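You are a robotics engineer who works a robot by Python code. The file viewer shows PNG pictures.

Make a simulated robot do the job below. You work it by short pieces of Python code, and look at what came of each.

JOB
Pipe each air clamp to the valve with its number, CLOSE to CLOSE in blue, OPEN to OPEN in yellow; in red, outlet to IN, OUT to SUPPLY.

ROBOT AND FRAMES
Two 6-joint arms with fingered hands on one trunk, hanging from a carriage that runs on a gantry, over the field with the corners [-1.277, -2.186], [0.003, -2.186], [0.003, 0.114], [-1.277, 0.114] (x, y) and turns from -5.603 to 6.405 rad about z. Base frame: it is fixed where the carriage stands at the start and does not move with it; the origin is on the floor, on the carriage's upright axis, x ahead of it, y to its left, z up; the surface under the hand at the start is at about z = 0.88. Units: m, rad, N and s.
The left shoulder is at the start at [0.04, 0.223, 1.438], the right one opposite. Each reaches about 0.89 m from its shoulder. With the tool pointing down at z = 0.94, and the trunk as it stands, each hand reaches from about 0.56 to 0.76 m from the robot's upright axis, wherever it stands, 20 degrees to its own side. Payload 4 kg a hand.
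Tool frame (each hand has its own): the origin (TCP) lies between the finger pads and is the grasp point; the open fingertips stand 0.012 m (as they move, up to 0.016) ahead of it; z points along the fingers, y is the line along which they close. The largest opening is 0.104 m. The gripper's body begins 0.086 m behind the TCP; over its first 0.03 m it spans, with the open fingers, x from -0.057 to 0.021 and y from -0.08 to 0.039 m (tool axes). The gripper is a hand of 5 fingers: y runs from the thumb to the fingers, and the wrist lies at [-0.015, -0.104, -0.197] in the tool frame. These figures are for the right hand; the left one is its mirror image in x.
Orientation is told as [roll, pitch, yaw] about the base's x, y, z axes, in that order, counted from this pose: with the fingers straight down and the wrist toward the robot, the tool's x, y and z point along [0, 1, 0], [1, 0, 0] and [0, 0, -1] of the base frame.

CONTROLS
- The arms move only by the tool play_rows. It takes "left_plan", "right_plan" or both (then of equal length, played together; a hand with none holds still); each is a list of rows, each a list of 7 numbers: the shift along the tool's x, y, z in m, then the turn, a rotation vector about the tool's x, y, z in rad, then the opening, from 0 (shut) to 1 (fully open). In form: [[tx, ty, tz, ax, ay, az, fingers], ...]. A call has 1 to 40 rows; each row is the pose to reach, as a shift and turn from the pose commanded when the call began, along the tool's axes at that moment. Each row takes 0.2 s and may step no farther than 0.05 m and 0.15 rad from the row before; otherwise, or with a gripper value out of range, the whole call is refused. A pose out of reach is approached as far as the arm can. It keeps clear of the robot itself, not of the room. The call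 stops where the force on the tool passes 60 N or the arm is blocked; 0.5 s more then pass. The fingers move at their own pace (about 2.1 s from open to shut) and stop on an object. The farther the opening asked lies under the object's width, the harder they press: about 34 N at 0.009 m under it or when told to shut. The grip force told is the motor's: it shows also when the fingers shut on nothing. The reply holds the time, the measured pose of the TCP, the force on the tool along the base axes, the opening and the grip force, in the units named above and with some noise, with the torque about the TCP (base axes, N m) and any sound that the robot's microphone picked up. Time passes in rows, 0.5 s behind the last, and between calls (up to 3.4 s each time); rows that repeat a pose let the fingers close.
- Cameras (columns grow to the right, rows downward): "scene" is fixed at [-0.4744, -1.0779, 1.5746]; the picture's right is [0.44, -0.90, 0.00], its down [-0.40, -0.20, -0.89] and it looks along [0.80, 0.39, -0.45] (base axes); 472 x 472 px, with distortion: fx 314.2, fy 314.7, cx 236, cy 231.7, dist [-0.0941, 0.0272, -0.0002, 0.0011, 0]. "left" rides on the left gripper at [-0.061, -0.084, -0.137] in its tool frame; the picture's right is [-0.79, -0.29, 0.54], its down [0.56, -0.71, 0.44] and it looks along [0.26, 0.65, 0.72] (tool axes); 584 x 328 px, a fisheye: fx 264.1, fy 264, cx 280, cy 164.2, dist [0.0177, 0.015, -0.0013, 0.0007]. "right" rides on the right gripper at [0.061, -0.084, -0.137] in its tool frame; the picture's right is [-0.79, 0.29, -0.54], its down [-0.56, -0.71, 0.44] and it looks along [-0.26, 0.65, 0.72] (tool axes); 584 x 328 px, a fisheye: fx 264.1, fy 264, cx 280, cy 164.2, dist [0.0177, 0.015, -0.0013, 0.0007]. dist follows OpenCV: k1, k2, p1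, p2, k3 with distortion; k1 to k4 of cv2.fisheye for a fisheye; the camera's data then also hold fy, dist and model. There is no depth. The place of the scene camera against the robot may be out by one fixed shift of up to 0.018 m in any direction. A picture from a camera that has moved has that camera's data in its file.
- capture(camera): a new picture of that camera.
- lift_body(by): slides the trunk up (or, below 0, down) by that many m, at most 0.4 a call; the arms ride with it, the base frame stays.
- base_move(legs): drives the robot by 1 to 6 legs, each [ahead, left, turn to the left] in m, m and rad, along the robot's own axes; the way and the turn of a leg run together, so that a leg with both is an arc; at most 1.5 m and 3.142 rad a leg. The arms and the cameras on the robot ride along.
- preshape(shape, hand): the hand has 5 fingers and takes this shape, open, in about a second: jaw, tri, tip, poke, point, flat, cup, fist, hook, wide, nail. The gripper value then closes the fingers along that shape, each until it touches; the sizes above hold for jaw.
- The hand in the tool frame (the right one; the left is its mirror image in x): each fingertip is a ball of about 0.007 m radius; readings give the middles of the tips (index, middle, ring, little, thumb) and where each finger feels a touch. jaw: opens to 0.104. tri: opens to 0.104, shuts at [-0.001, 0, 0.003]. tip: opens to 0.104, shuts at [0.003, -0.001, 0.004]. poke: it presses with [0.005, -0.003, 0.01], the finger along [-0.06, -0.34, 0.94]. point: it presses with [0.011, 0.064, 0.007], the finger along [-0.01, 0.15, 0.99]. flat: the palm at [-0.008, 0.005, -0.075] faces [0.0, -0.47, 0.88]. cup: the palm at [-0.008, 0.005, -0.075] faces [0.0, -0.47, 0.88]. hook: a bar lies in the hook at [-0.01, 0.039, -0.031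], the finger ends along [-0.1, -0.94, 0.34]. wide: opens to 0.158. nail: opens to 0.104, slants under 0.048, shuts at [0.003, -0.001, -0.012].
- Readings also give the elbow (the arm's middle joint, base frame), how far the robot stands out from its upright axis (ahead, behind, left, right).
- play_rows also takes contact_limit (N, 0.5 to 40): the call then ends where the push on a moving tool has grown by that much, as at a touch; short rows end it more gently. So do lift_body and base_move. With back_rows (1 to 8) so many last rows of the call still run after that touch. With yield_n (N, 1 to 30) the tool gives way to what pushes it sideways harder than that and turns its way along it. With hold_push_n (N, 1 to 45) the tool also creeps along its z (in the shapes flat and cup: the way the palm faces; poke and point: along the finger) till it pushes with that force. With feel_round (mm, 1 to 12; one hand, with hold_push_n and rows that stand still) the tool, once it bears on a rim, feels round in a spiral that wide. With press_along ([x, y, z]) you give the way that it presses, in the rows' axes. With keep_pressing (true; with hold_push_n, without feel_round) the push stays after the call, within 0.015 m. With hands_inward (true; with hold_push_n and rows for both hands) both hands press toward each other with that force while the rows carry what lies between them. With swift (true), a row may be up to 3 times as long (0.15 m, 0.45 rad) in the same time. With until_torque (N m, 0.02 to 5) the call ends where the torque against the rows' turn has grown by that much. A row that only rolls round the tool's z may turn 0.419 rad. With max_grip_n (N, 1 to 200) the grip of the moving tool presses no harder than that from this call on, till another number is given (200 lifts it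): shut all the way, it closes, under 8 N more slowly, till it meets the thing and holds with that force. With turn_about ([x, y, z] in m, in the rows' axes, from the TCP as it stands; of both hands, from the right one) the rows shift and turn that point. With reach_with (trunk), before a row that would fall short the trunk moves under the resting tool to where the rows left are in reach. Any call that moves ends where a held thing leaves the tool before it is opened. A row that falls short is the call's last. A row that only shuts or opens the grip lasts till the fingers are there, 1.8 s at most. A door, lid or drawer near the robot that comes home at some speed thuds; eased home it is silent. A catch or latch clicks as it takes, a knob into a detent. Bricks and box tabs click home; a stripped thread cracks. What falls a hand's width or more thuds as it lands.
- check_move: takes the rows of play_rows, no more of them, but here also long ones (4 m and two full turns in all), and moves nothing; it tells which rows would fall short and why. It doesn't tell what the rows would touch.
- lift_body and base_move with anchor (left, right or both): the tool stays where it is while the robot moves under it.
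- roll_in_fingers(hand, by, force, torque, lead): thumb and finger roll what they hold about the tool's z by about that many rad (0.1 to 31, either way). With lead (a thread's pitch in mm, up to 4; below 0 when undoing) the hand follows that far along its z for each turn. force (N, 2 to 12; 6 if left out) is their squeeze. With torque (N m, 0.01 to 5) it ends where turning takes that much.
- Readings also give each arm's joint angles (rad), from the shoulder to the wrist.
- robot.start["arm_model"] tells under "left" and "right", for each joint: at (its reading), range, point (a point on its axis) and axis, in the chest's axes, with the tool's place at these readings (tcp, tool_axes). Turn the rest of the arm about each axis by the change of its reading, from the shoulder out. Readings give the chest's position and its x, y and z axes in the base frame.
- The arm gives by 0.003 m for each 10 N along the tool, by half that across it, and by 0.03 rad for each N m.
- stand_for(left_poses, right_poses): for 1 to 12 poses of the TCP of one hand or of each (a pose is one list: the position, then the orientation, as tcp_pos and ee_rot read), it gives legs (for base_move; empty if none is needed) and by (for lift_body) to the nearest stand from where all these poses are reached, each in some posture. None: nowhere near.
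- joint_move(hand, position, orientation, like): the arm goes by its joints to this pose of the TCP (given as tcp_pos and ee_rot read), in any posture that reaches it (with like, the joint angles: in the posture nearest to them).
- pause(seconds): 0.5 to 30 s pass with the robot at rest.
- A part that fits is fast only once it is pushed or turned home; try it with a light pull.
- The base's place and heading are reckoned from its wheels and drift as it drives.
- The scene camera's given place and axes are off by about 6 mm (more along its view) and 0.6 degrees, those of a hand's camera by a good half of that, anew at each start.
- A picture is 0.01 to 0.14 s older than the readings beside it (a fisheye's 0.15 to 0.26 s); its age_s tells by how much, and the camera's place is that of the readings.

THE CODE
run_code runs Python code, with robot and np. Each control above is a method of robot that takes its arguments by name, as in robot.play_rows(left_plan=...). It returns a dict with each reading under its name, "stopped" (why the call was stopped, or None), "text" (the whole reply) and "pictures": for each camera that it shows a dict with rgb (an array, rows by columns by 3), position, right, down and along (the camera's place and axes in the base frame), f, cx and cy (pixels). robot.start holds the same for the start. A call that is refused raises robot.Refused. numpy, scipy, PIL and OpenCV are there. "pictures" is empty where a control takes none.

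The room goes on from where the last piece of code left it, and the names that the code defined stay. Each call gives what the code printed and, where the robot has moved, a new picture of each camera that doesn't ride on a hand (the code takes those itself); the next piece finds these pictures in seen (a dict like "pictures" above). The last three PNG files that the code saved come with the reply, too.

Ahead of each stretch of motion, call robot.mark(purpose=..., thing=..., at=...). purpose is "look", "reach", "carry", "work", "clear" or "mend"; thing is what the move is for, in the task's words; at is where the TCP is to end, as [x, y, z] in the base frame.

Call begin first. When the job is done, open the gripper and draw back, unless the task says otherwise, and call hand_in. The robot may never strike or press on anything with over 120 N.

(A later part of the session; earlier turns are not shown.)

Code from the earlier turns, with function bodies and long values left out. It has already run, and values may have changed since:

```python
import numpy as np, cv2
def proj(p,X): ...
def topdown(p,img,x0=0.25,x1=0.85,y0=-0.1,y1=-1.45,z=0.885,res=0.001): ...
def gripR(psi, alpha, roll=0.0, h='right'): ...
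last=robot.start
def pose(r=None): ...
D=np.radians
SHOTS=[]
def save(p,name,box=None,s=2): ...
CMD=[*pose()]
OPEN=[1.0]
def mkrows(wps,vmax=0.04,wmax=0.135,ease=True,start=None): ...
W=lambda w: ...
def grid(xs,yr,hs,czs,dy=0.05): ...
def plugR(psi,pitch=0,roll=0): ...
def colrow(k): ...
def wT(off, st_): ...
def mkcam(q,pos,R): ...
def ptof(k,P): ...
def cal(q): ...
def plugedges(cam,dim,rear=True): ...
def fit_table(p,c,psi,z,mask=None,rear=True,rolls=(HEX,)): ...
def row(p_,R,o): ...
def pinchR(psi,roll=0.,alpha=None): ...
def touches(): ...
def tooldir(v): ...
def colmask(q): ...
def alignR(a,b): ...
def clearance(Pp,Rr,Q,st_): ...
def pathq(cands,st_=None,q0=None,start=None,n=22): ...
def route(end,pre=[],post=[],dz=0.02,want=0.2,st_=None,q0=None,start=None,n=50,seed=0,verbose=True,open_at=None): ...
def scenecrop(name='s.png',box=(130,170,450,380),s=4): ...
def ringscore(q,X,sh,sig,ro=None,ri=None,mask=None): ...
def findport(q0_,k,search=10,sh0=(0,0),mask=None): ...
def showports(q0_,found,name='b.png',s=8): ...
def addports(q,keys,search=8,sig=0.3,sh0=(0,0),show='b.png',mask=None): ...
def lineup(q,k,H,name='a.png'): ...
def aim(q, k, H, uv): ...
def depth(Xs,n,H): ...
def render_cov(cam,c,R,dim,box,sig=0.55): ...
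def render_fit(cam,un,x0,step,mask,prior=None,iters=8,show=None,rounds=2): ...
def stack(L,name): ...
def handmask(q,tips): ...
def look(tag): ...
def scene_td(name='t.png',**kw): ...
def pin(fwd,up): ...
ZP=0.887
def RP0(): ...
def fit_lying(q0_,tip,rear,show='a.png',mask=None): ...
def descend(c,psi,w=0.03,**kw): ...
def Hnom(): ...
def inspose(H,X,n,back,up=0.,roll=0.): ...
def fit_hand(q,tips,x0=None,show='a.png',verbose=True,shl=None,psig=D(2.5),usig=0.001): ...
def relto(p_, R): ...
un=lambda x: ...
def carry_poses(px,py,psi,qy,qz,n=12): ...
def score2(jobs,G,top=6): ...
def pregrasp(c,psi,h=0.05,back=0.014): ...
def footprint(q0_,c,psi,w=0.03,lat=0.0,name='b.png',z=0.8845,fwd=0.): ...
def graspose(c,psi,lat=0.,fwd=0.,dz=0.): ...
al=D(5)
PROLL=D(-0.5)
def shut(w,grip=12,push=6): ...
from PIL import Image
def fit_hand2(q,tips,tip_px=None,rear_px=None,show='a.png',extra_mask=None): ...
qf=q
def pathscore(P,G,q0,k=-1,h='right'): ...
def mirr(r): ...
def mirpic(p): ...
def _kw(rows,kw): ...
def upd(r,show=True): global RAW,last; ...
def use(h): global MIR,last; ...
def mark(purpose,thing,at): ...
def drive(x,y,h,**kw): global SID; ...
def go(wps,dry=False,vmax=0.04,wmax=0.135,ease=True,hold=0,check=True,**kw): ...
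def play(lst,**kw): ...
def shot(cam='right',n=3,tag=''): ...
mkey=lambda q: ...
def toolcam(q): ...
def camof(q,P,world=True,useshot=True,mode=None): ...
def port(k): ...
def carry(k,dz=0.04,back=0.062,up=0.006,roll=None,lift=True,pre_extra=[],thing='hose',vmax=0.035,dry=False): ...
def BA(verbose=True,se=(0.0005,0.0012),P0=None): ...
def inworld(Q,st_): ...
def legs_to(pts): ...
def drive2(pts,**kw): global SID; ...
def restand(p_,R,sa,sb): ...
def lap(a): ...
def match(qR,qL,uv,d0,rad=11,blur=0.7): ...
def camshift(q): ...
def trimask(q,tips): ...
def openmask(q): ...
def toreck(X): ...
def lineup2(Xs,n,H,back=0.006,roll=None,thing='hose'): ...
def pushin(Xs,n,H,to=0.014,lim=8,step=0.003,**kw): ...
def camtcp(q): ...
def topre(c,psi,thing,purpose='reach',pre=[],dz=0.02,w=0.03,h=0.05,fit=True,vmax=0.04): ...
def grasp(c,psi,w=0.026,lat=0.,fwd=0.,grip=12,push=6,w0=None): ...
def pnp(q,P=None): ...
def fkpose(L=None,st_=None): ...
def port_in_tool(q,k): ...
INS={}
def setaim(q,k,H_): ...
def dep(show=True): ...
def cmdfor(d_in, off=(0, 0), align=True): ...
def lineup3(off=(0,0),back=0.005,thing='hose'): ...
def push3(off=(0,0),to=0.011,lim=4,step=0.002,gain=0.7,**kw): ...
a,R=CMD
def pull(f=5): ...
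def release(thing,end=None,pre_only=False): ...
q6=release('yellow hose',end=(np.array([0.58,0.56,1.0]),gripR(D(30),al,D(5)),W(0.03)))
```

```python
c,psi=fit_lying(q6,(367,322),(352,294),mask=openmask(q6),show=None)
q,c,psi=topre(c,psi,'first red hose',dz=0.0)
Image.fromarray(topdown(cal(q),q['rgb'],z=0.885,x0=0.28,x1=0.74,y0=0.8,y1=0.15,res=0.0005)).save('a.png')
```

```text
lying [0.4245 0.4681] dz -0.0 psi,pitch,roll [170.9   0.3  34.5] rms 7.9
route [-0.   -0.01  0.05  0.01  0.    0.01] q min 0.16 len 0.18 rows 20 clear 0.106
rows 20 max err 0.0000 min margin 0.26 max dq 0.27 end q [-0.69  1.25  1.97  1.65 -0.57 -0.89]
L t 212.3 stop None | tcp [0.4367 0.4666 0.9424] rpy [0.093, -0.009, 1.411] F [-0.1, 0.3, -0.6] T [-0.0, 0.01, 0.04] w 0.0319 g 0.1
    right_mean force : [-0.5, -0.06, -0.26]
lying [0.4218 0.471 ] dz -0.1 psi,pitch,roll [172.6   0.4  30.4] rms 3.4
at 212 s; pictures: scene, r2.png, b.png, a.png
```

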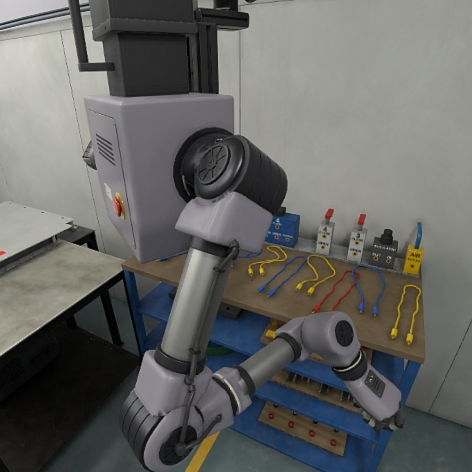

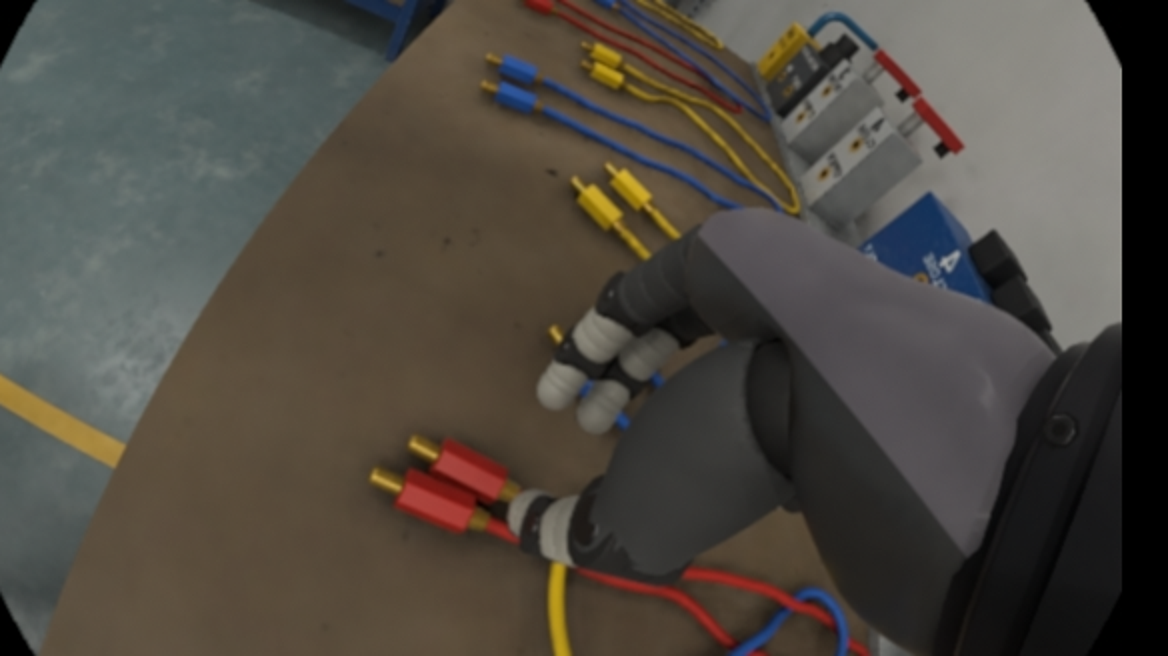

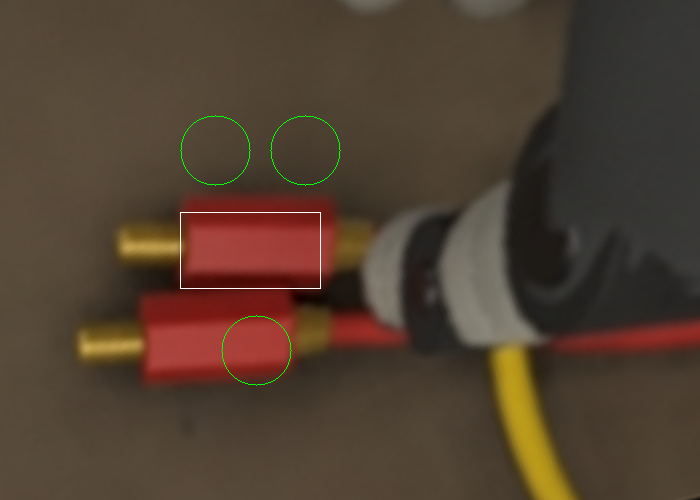

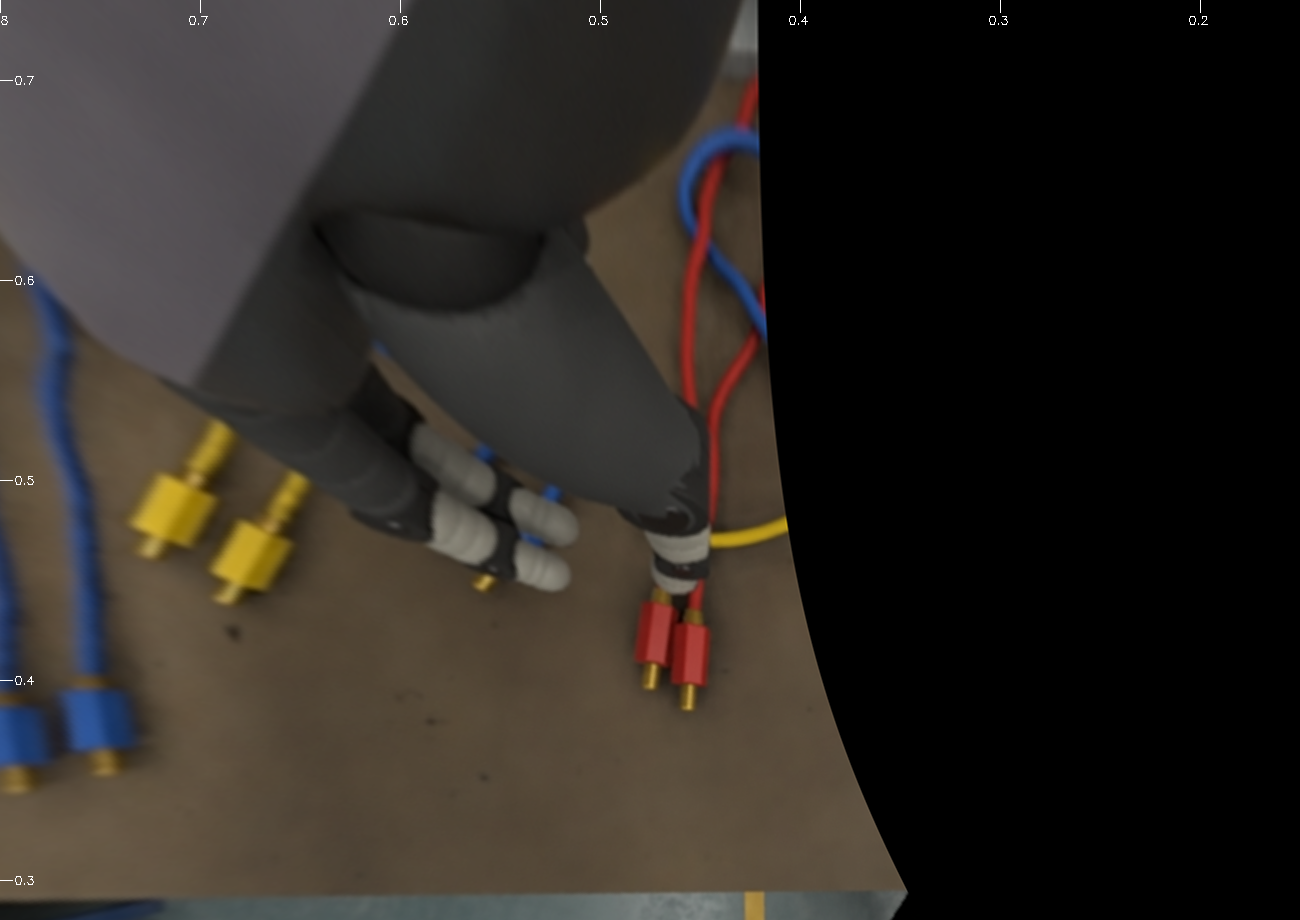

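```python
def cz(z,box,s): return cv2.resize(z['rgb'][box[1]:box[3],box[0]:box[2]],None,fx=s,fy=s,interpolation=cv2.INTER_CUBIC)
A=cz(qf,(55,5,155,125),6); B_=cz(SHOTS[64],(250,35,350,155),6); C=cz(q,(340,268,440,328),6)
C=np.vstack([C,cz(SHOTS[49],(130,0,230,60),6)])
Image.fromarray(np.clip(np.hstack([A,B_,C])*1.4,0,255).astype(np.uint8)).save('a.png')
```

```text
at 212 s; pictures: a.png
```

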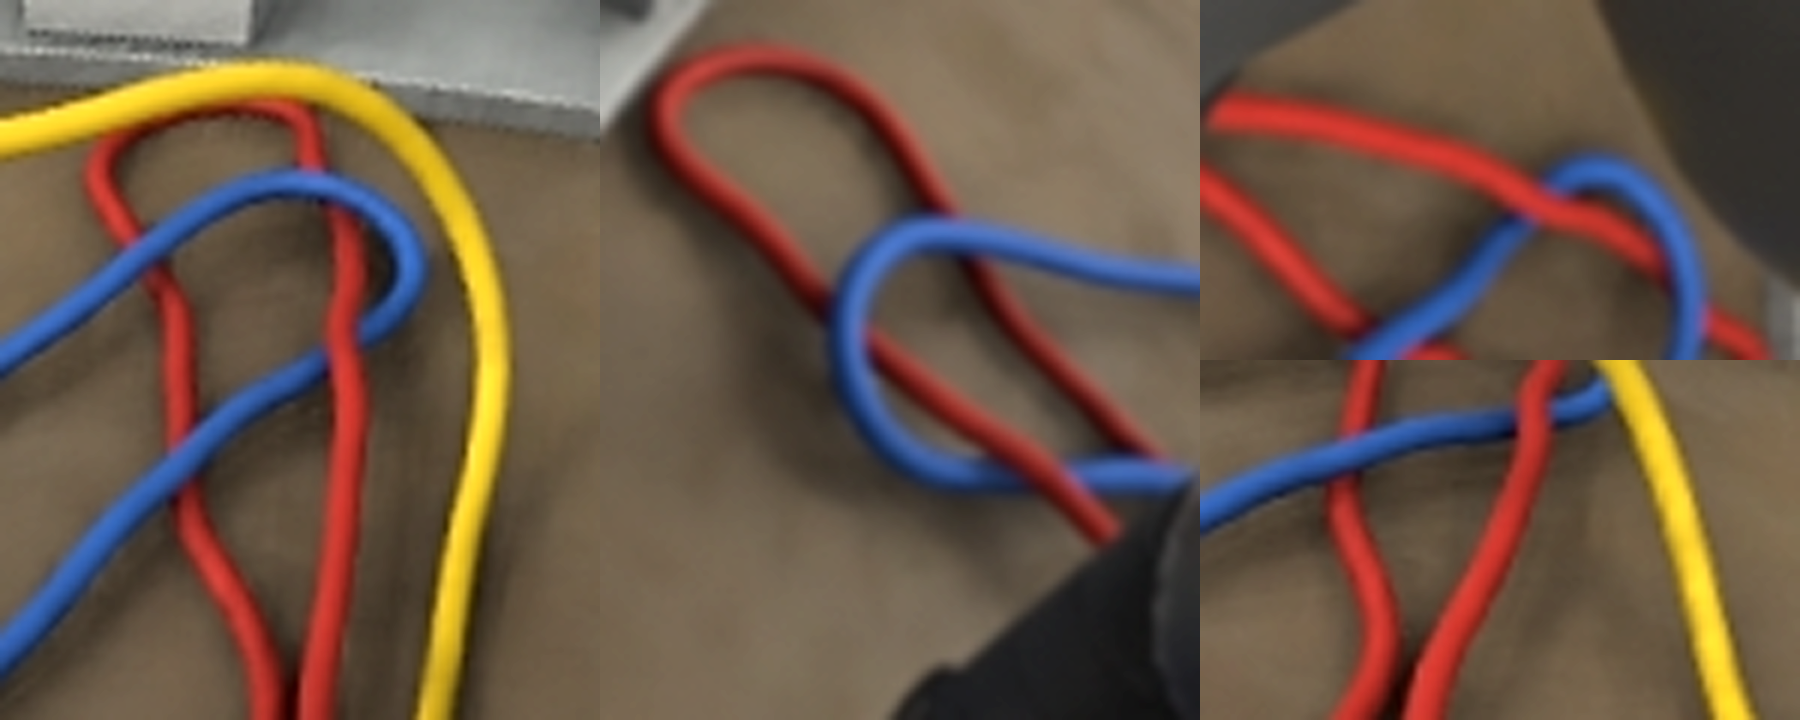

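```python
G_=lambda lat,fwd,dz,w:(*graspose(c,psi,lat,fwd,dz),W(w))
mark('reach','first red hose',graspose(c,psi)[0])
go([G_(-0.006,-0.029,0.02,0.013),G_(-0.006,-0.029,0.003,0.013)],vmax=0.018,ease=True,hold=1); touches()
go([G_(0.003,-0.027,0.0015,0.046)],vmax=0.012,hold=1,ease=False); touches()
q=look('aside'); save(q,'r2.png')
```

```text
rows 5 max err 0.0000 min margin 0.50 max dq 0.11 end q [-0.45  0.92  1.8   1.48 -0.9  -1.01]
L t 214.0 stop None | tcp [0.451  0.4734 0.8949] rpy [0.094, -0.006, 1.436] F [-0.1, -0.4, 0.2] T [-0.02, 0.0, -0.01] w 0.0142 g 0.0
tips tool [ 0.0056  0.0112  0.0035 -0.     -0.012   0.0014] world [0.4467 0.4853 0.892  0.4493 0.4615 0.8934]
rows 4 max err 0.0000 min margin 0.68 max dq 0.02 end q [-0.48  0.94  1.79  1.51 -0.87 -1.04]
L t 215.6 stop None | tcp [0.4475 0.4657 0.8949] rpy [0.094, -0.006, 1.436] F [-0.8, 0.2, 0.6] T [0.02, 0.0, -0.02] w 0.0495 g 0.2
tips tool [ 0.0081  0.0305  0.0039  0.0004 -0.0364  0.0035] world [0.4432 0.4971 0.892  0.4419 0.4297 0.8912]
at 216 s; pictures: scene, r2.png
```

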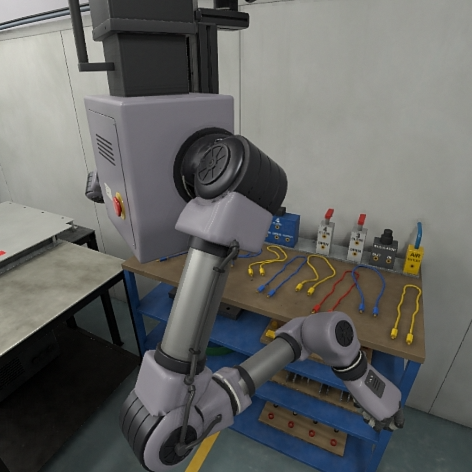

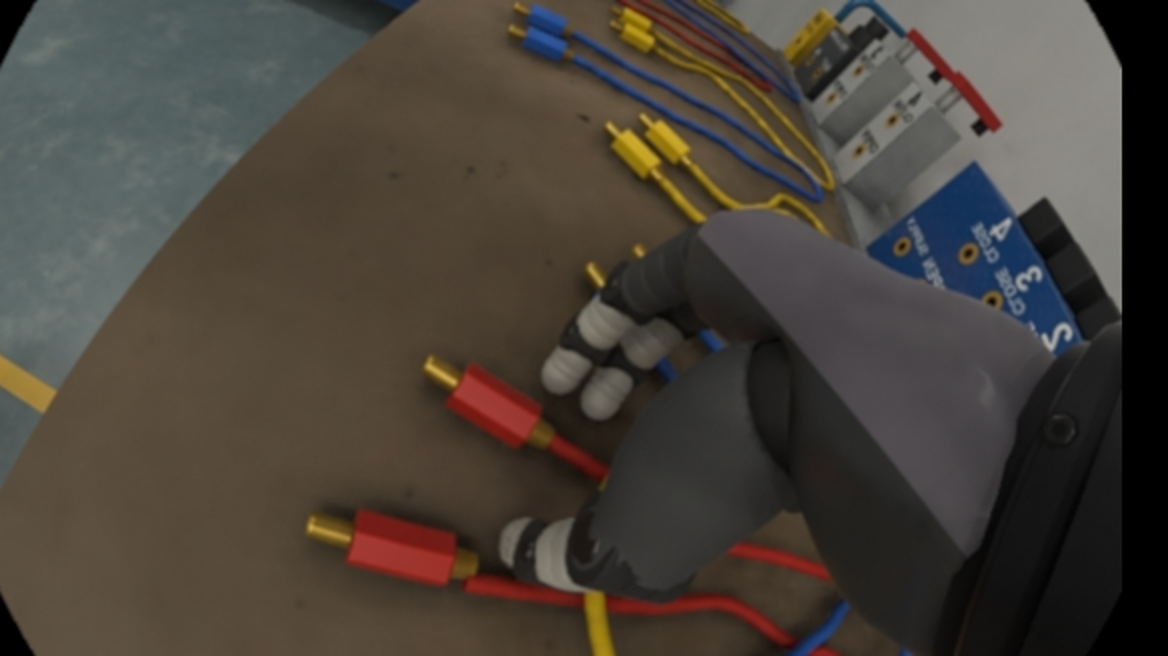

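```python
c,psi=fit_lying(q,(215,183),(263,213),show='b.png')
g,Rg=graspose(c,psi,dz=0.001)
go([(g+plugR(psi)@[-0.014,0,0.0015],Rg,W(0.03)),(g,Rg,W(0.025))],vmax=0.018)
def closeon(w,grip=12,push=6):
    a=CMD[0].copy(); R=CMD[1].copy()
    play([(a,R,W(w)),(a,R,W(w)),(a,R,0.0),(a,R,0.0),(a,R,0.0),(a,R,0.0)],max_grip_n=grip,hold_push_n=push,press_along=tooldir([0,0,-1])); touches()
    q=look('shut'); save(q,'r2.png'); return q,fit_hand(q,q['tips'])
q,H=closeon(0.025)
```

```text
lying [0.4231 0.4763] dz -0.1 psi,pitch,roll [170.2   0.5  29.3] rms 3.6
rows 4 max err 0.0000 min margin 0.59 max dq 0.05 end q [-0.56  0.93  1.89  1.42 -0.78 -0.93]
L t 216.9 stop None | tcp [0.4213 0.4774 0.8932] rpy [0.096, -0.009, 1.398] F [-0.6, 0.8, 0.0] T [-0.02, 0.0, 0.03] w 0.0293 g 0.0
L t 218.8 stop None | tcp [0.4217 0.4779 0.8929] rpy [0.091, -0.011, 1.397] F [-0.7, 0.9, 3.0] T [-0.0, -0.04, 0.01] w 0.0124 g 12.0
    right_mean force : [-0.2, 1.16, 4.64]
tips tool [ 0.0068  0.0134  0.004   0.0002 -0.0139  0.0035] world [0.417  0.4924 0.8897 0.4188 0.4643 0.8893]
  touch 0 [0.0073, 0.0077, 0.005] rel [ 0.0005 -0.0057  0.001 ] world [0.4154 0.4869 0.8887]
  touch 1 [-0.0108, 0.0084, 0.0054] rel [-0.0007 -0.003   0.0028] world [0.4333 0.4845 0.8866]
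  touch 4 [-0.0002, -0.0094, 0.0053] rel [-0.0004  0.0045  0.0018] world [0.4198 0.4687 0.8875]
in hand fwd,lat,up [-2.7  0.7  0. ] yaw,pitch,roll [-2.4 -0.8 31.6] rms 3.8 | fingers lat 0.8 yaw -6.7 | tip off [-2.7 -0.5 -0.3] [243.2 207.9]
at 219 s; pictures: scene, b.png, r2.png, a.png
```

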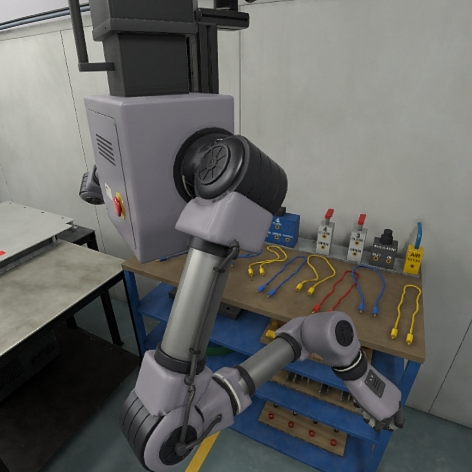

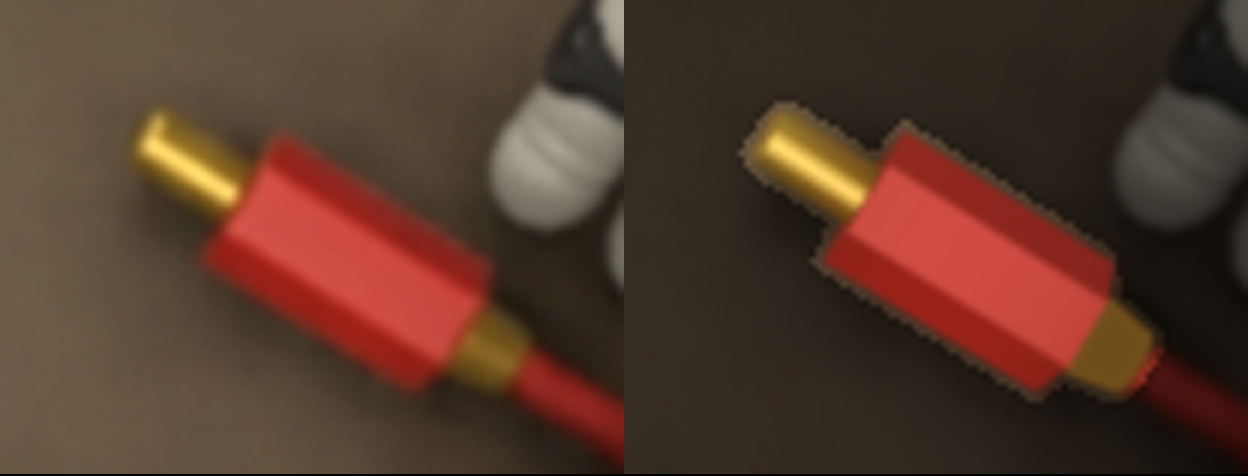

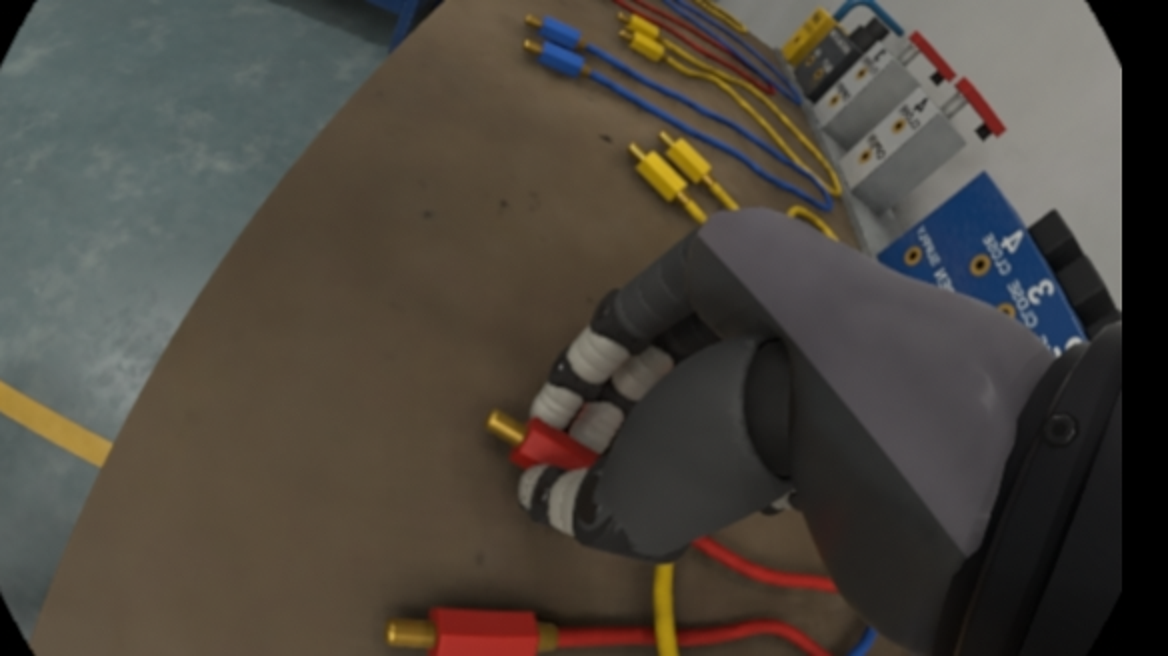

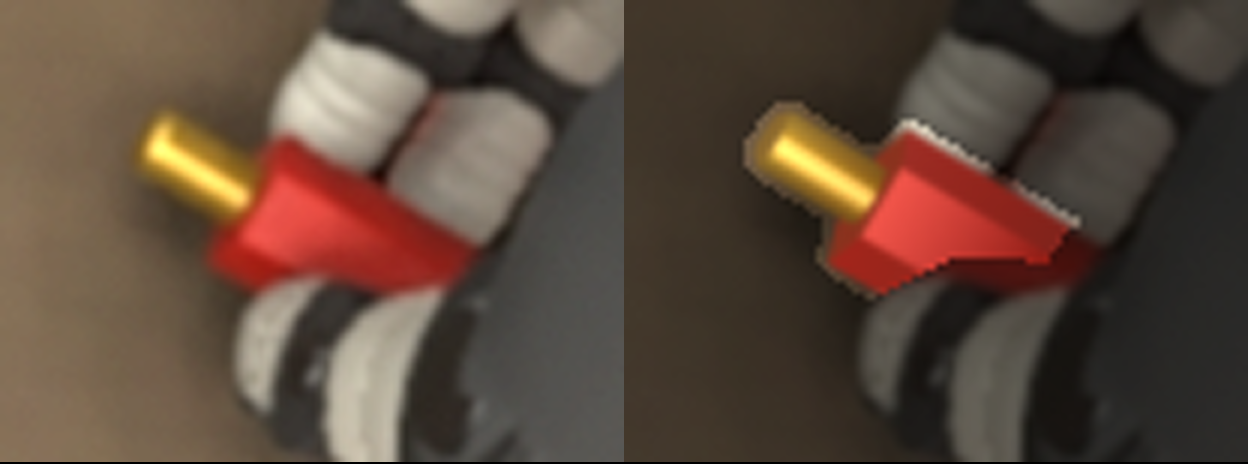

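```python
a,R=CMD[0].copy(),CMD[1].copy(); d_=plugR(psi)[:,0]
b=a-d_*0.0032
play([(a+[0,0,0.0012],R,W(0.024)),(b+[0,0,0.0015],R,W(0.024))])
q,H=closeon(0.024)
```

```text
L t 219.7 stop None | tcp [0.4245 0.4748 0.8916] rpy [0.094, -0.01, 1.398] F [0.0, 0.9, 0.3] T [-0.0, -0.01, 0.01] w 0.0169 g 0.0
L t 221.5 stop None | tcp [0.4262 0.4773 0.8929] rpy [0.094, -0.012, 1.398] F [0.9, 0.4, 4.9] T [0.05, -0.03, 0.01] w 0.0104 g 11.6
    right_mean force : [0.08, 1.33, 6.0]
tips tool [ 0.007   0.0137  0.0036  0.0001 -0.0132  0.0029] world [0.4214 0.4921 0.8901 0.4236 0.4644 0.8899]
  touch 0 [0.007, 0.0082, 0.0063] rel [ 0.     -0.0055  0.0027] world [0.4202 0.4867 0.8874]
  touch 1 [-0.011, 0.0083, 0.0063] rel [-0.001  -0.0052  0.0021] world [0.4378 0.4838 0.8857]
  touch 4 [-0.0012, -0.0084, 0.0048] rel [-0.0013  0.0048  0.0019] world [0.4255 0.469  0.8879]
in hand fwd,lat,up [-0.6 -0.2 -0.1] yaw,pitch,roll [-1.7 -0.7 32.1] rms 3.5 | fingers lat -0.2 yaw -0.6 | tip off [-0.6 -1.  -0.5] [240.6 205.8]
at 222 s; pictures: scene, r2.png, a.png
```

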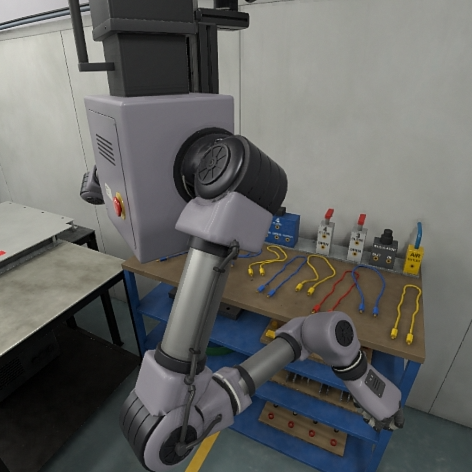

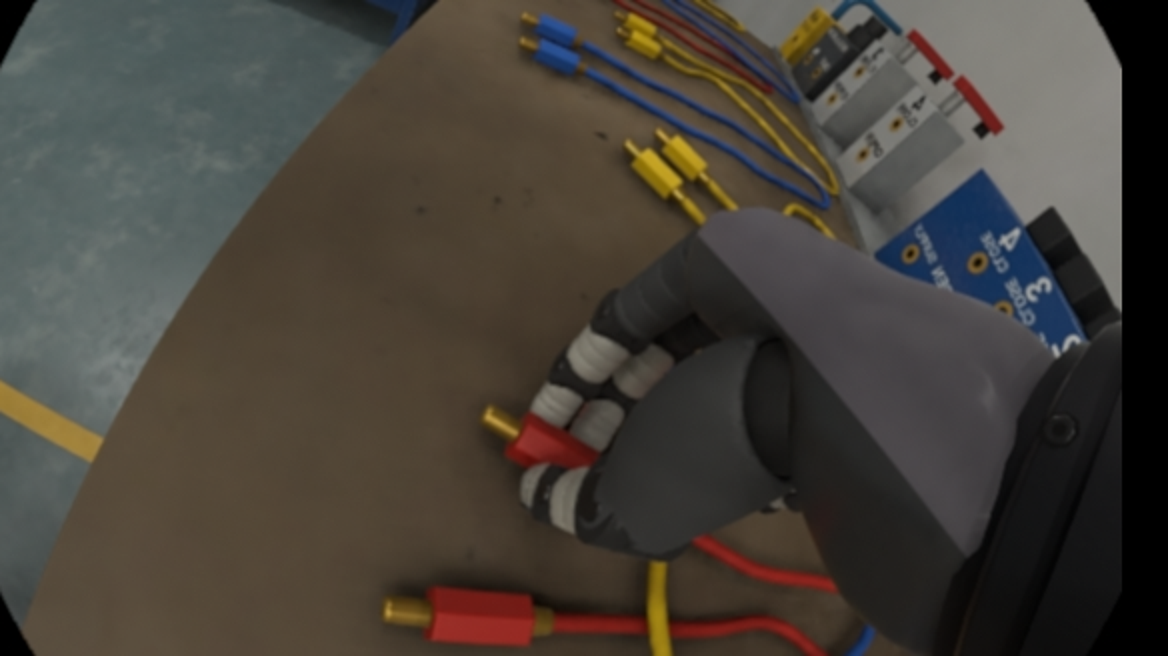

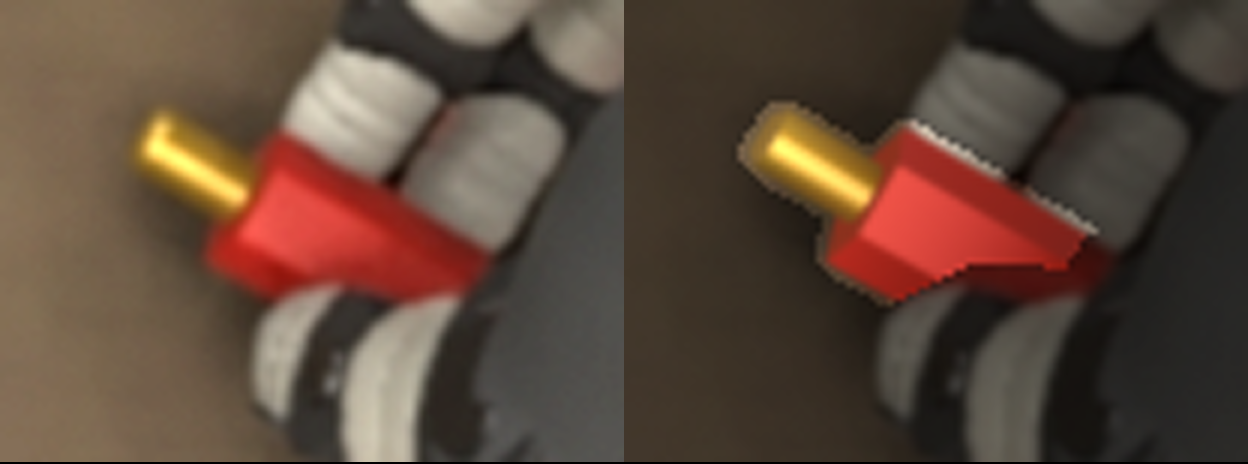

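```python
a,R=CMD[0].copy(),CMD[1].copy(); b=a-d_*0.001
play([(b,R,W(0.024))]*5,hold_push_n=6,press_along=tooldir([0,0,-1])); touches()
```

```text
L t 223.0 stop None | tcp [0.4266 0.4762 0.8914] rpy [0.094, -0.009, 1.396] F [-1.0, -0.3, 5.4] T [0.02, -0.04, 0.03] w 0.0283 g 8.4
    right_mean force : [-0.57, 0.36, 4.71]
tips tool [ 0.007   0.0194  0.0034 -0.0005 -0.0215  0.0024] world [0.4228 0.4966 0.8888 0.4231 0.455  0.8888]
  touch 1 [-0.0141, 0.0179, 0.0104] rel [-0.0042 -0.0028  0.0075] world [0.4426 0.4917 0.8799]
  touch 4 [-0.005, -0.0243, 0.0113] rel [-0.0045 -0.0028  0.0089] world [0.4263 0.4517 0.8795]
at 223 s; pictures: scene
```

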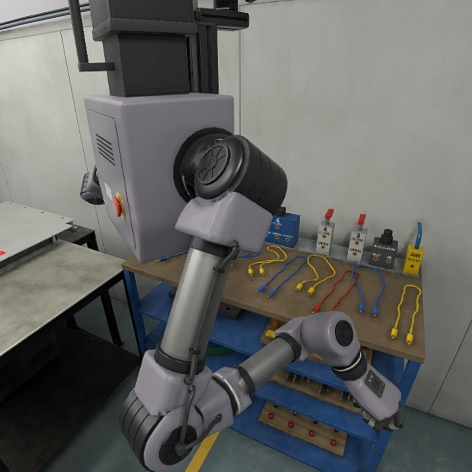

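```python
a,R=CMD[0].copy(),CMD[1].copy()
play([(a,R,0.0)]*4,max_grip_n=12,hold_push_n=6,press_along=tooldir([0,0,-1])); touches()
q=look('shut'); H=fit_hand(q,q['tips'])
G=grid([-0.012],(0.7,1.1),np.arange(0.3,0.85,0.1),(1.438,),0.025)
m=score2([(0.37,0.80,D(120),0.731,0.925)],G)
m=score2([(0.37,0.80,D(120),0.731,0.925),(0.42,0.58,D(180),0.731,0.925)],G)
```

```text
L t 224.9 stop None | tcp [0.4265 0.4767 0.8914] rpy [0.093, -0.011, 1.397] F [-0.6, 0.3, 6.0] T [-0.0, 0.01, -0.02] w 0.0174 g 4.9
    right_mean force : [-0.27, 1.04, 6.73]
tips tool [ 0.0058  0.0153  0.0029  0.0007 -0.0125  0.0012] world [0.4232 0.4928 0.8892 0.4235 0.4645 0.8901]
  touch 0 [0.0071, 0.0099, 0.0043] rel [ 0.0013 -0.0054  0.0014] world [0.4209 0.4878 0.8879]
  touch 1 [-0.0116, 0.0112, 0.0068] rel [-0.001  -0.0039  0.0038] world [0.4392 0.4859 0.8837]
  touch 4 [0.0005, -0.007, 0.0048] rel [-0.0002  0.0055  0.0036] world [0.4244 0.47   0.8866]
in hand fwd,lat,up [ 0.4 -1.3  0.4] yaw,pitch,roll [-1.1 -0.8 29.7] rms 3.2 | fingers lat -1.3 yaw -0.7 | tip off [ 0.4 -1.9 -0. ] [240.  203.6]
[-0.012  0.85   0.5    1.438] 0.24 [0.24 0.27 0.25]
[-0.012  0.975  0.5    1.438] 0.24 [0.24 0.27 0.32]
[-0.012  1.     0.4    1.438] 0.22 [0.25 0.29 0.22]
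[-0.012  0.975  0.4    1.438] 0.22 [0.23 0.28 0.22]
[-0.012  0.875  0.5    1.438] 0.22 [0.22 0.27 0.27]
[-0.012  1.025  0.4    1.438] 0.22 [0.25 0.26 0.22]
[-0.012  0.875  0.4    1.438] 0.16 [0.26 0.31 0.16 0.19 0.28 0.16]
[-0.012  0.9    0.4    1.438] 0.14 [0.24 0.29 0.18 0.14 0.21 0.18]
[-0.012  0.85   0.4    1.438] 0.12 [0.16 0.2  0.12 0.25 0.34 0.12]
[-0.012  0.925  0.4    1.438] 0.1 [0.23 0.28 0.2  0.1  0.15 0.2 ]
[-0.012  0.95   0.4    1.438] 0.08 [0.23 0.27 0.22 0.08 0.1  0.22]
[-0.012  1.025  0.4    1.438] 0.08 [0.25 0.26 0.22 0.1  0.08 0.22]
at 225 s; pictures: scene, a.png
```

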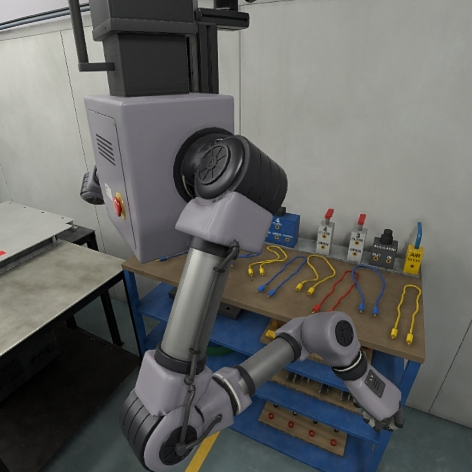

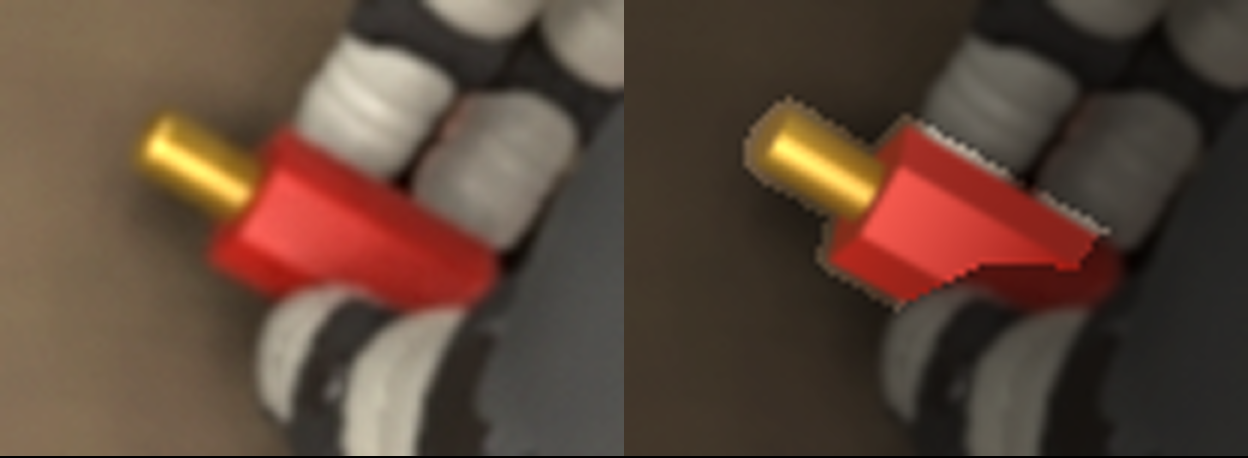

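```python
a,R=CMD[0].copy(),CMD[1].copy()
wps=[(a+[-0.002,0,0.012],R,0.0),(np.array([0.385,0.50,0.918]),gripR(D(160),al,PROLL),0.0),(np.array([0.375,0.57,0.925]),gripR(D(140),al,PROLL),0.0),(np.array([0.39,0.63,0.93]),gripR(D(120),al,PROLL),0.0)]
m,L,N,cl,Q=pathq([wps]); print(np.round(m[0],2))
mark('carry','first red hose',[0.69,0.731,0.93])
go(wps,vmax=0.025,hold=1); touches()
q=look('drag'); save(q,'r2.png'); H=fit_hand(q,q['tips'],x0=H['x'])
```

```text
[0.34 0.34 0.3  0.3  0.38 0.38 0.38 0.33 0.33 0.33 0.3  0.3  0.29 0.29 0.29 0.3  0.3  0.3  0.32 0.32 0.33 0.33]
rows 10 max err 0.0000 min margin 0.29 max dq 0.25 end q [-0.48 -0.04  2.18  0.06 -1.05 -0.02]
L t 226.1 stop stopped in row 4 (left hand): the held thing left the tool; the commanded pose is now the measured one | tcp [0.4088 0.4807 0.9079] rpy [0.086, -0.003, 1.349] F [-0.5, 0.4, 0.2] T [0.03, -0.03, -0.01] w 0.0034 g 0.1
    stopped in row 4 (left hand) : the held thing left the tool; the commanded pose is now the measured one
tips tool [ 0.006   0.0087  0.0038 -0.0007 -0.0087  0.0028] world [0.4046 0.4906 0.9047 0.4073 0.4721 0.905 ]
in hand fwd,lat,up [-0.5  0.  -0.3] yaw,pitch,roll [-3.1  1.  25.4] rms 7.5 | fingers lat -0.3 yaw 4.9 | tip off [-0.5 -1.4  0.2] [241.1 204.8]
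at 226 s; pictures: scene, r2.png, a.png
```

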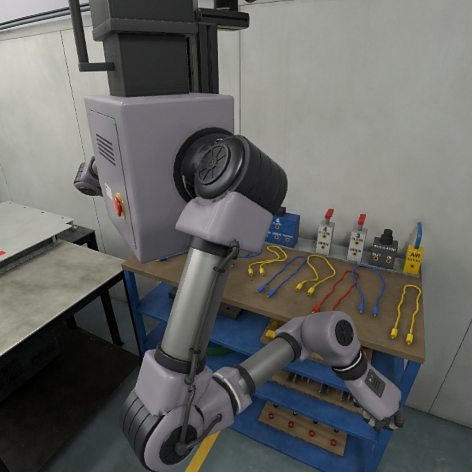

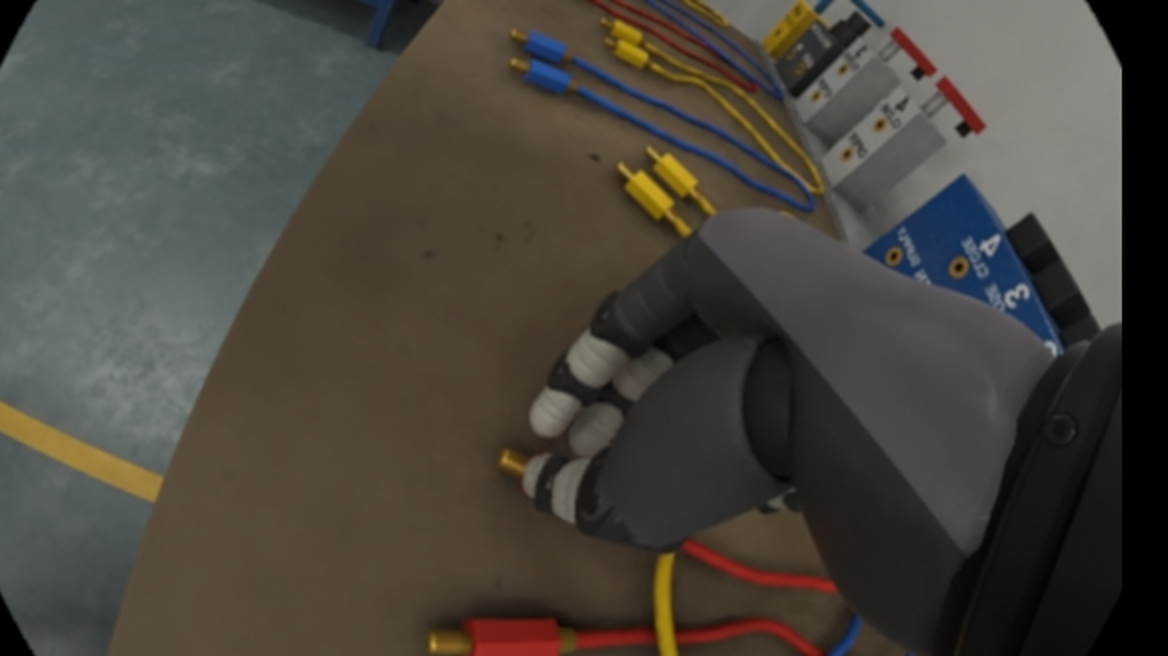

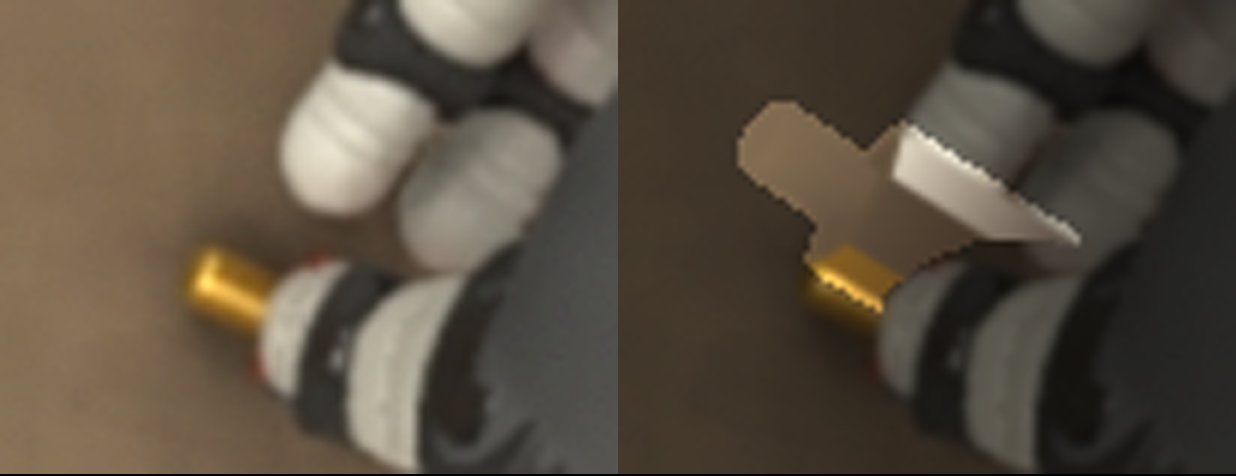

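```python
c=np.array([0.423,0.478,ZP]); pg,Rg=pregrasp(c,psi,h=0.016,back=0.008)
mark('mend','first red hose',graspose(c,psi)[0])
go([(pg,Rg,W(0.03))],vmax=0.02,hold=2)
q=look('pre'); save(q,'r2.png'); qc=cal(q)
c,psi=fit_lying(q,proj(qc,c+d_*0.027),proj(qc,c-d_*0.014)); footprint(q,c,psi,w=0.026)
```

```text
rows 5 max err 0.0000 min margin 0.49 max dq 0.04 end q [-0.57  0.99  1.91  1.45 -0.76 -0.9 ]
L t 227.8 stop None | tcp [0.434  0.477  0.9082] rpy [0.085, -0.004, 1.398] F [0.0, -0.1, 0.6] T [-0.02, 0.0, 0.03] w 0.0289 g 0.0
    right_mean force : [-0.17, -0.15, 0.28]
lying [0.4232 0.4777] dz -0.1 psi,pitch,roll [169.8  -0.1  30.2] rms 4.1
at 228 s; pictures: scene, r2.png, a.png, b.png
```

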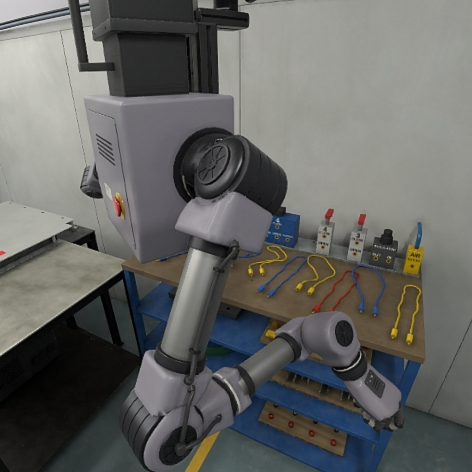

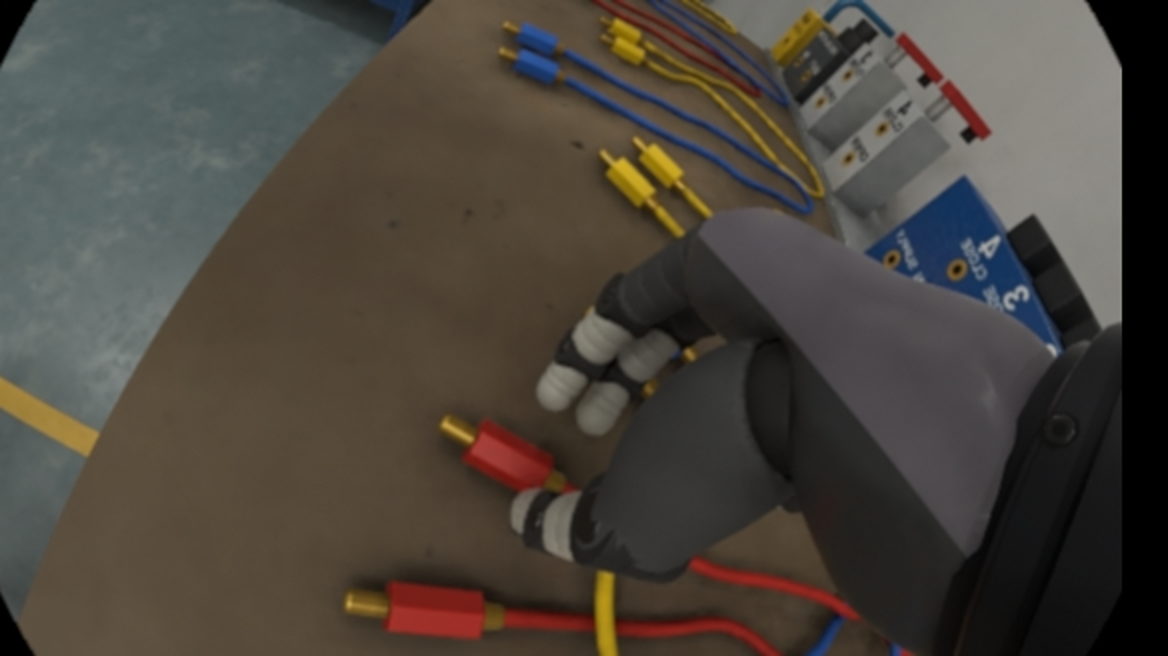

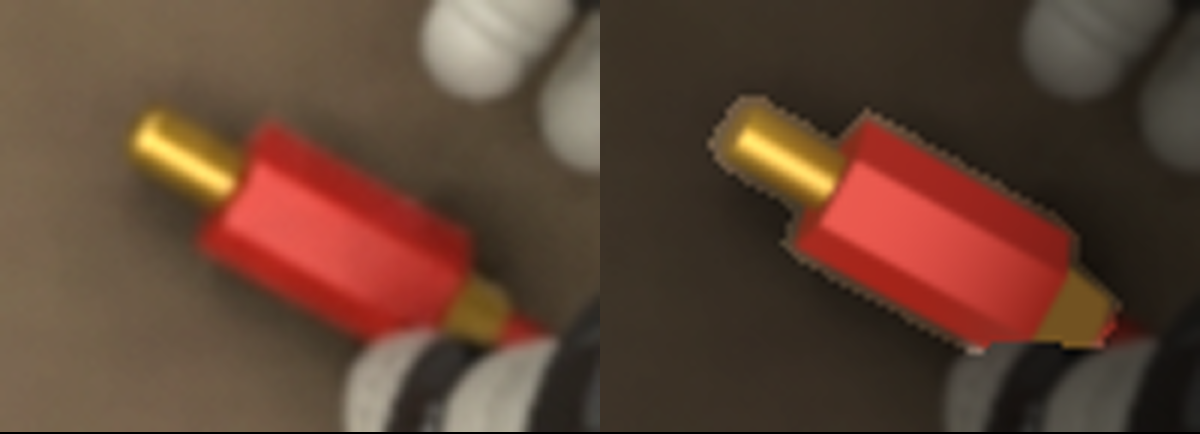

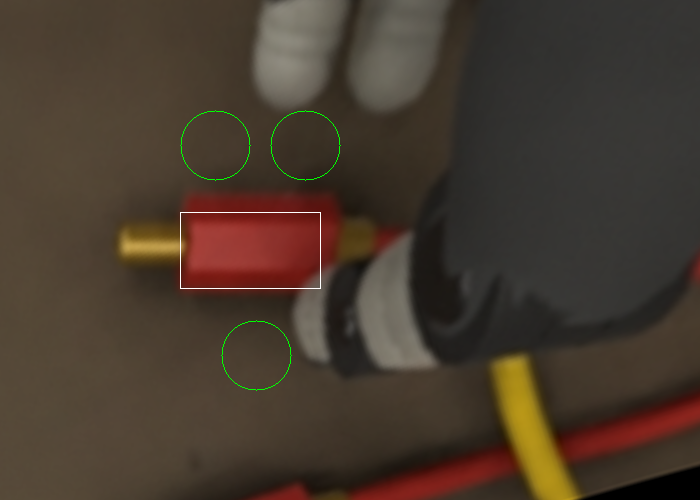

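```python
def grasp(c,psi,w=0.025,lat=0.,fwd=-0.0006,grip=12,push=5,via=None):
    g,Rg=graspose(c,psi,lat,fwd,dz=0.0); off=CMD[0]-pose()[0]; off[2]=0; g=g+off
    go((via or [])+[(g+[0,0,0.010],Rg,W(w+0.002)),(g,Rg,W(w))],vmax=0.022)
    a=CMD[0].copy(); R=CMD[1].copy()
    play([(a,R,W(w))]*2+[(a,R,0.0)]*5,max_grip_n=grip,hold_push_n=push,press_along=tooldir([0,0,-1]))
    if last['right_grip_force']<grip-1: play([(CMD[0].copy(),CMD[1].copy(),0.0)]*3)
    touches(); q=look('shut'); return q,fit_hand(q,q['tips'])
q,H=grasp(c,psi)
```

```text
rows 3 max err 0.0000 min margin 0.57 max dq 0.04 end q [-0.56  0.92  1.88  1.41 -0.79 -0.92]
L t 228.9 stop None | tcp [0.4261 0.4775 0.8926] rpy [0.085, -0.003, 1.39] F [0.6, 0.2, -1.1] T [-0.01, 0.0, -0.0] w 0.0248 g 0.1
L t 230.8 stop None | tcp [0.4264 0.4786 0.8923] rpy [0.084, -0.007, 1.39] F [0.1, 0.3, 3.8] T [0.01, 0.05, -0.02] w 0.0108 g 11.9
    right_mean force : [-0.2, 1.22, 4.5]
tips tool [ 0.0076  0.0132  0.0049 -0.0004 -0.0135  0.0033] world [0.4209 0.493  0.8881 0.4241 0.4653 0.8889]
  touch 0 [0.0071, 0.009, 0.0056] rel [-0.0005 -0.0042  0.0007] world [0.4206 0.4888 0.8874]
  touch 1 [-0.01, 0.0081, 0.0046] rel [-0.0003 -0.0048  0.0009] world [0.4373 0.4849 0.8869]
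  touch 4 [-0.0008, -0.0084, 0.0047] rel [-0.0004  0.0051  0.0014] world [0.4253 0.4703 0.8875]
in hand fwd,lat,up [0.5 0.2 0.1] yaw,pitch,roll [-1.  -0.3 30.8] rms 3.8 | fingers lat 0.2 yaw -1.0 | tip off [ 0.5 -0.3 -0. ] [239.  205.4]
at 231 s; pictures: scene, a.png
```

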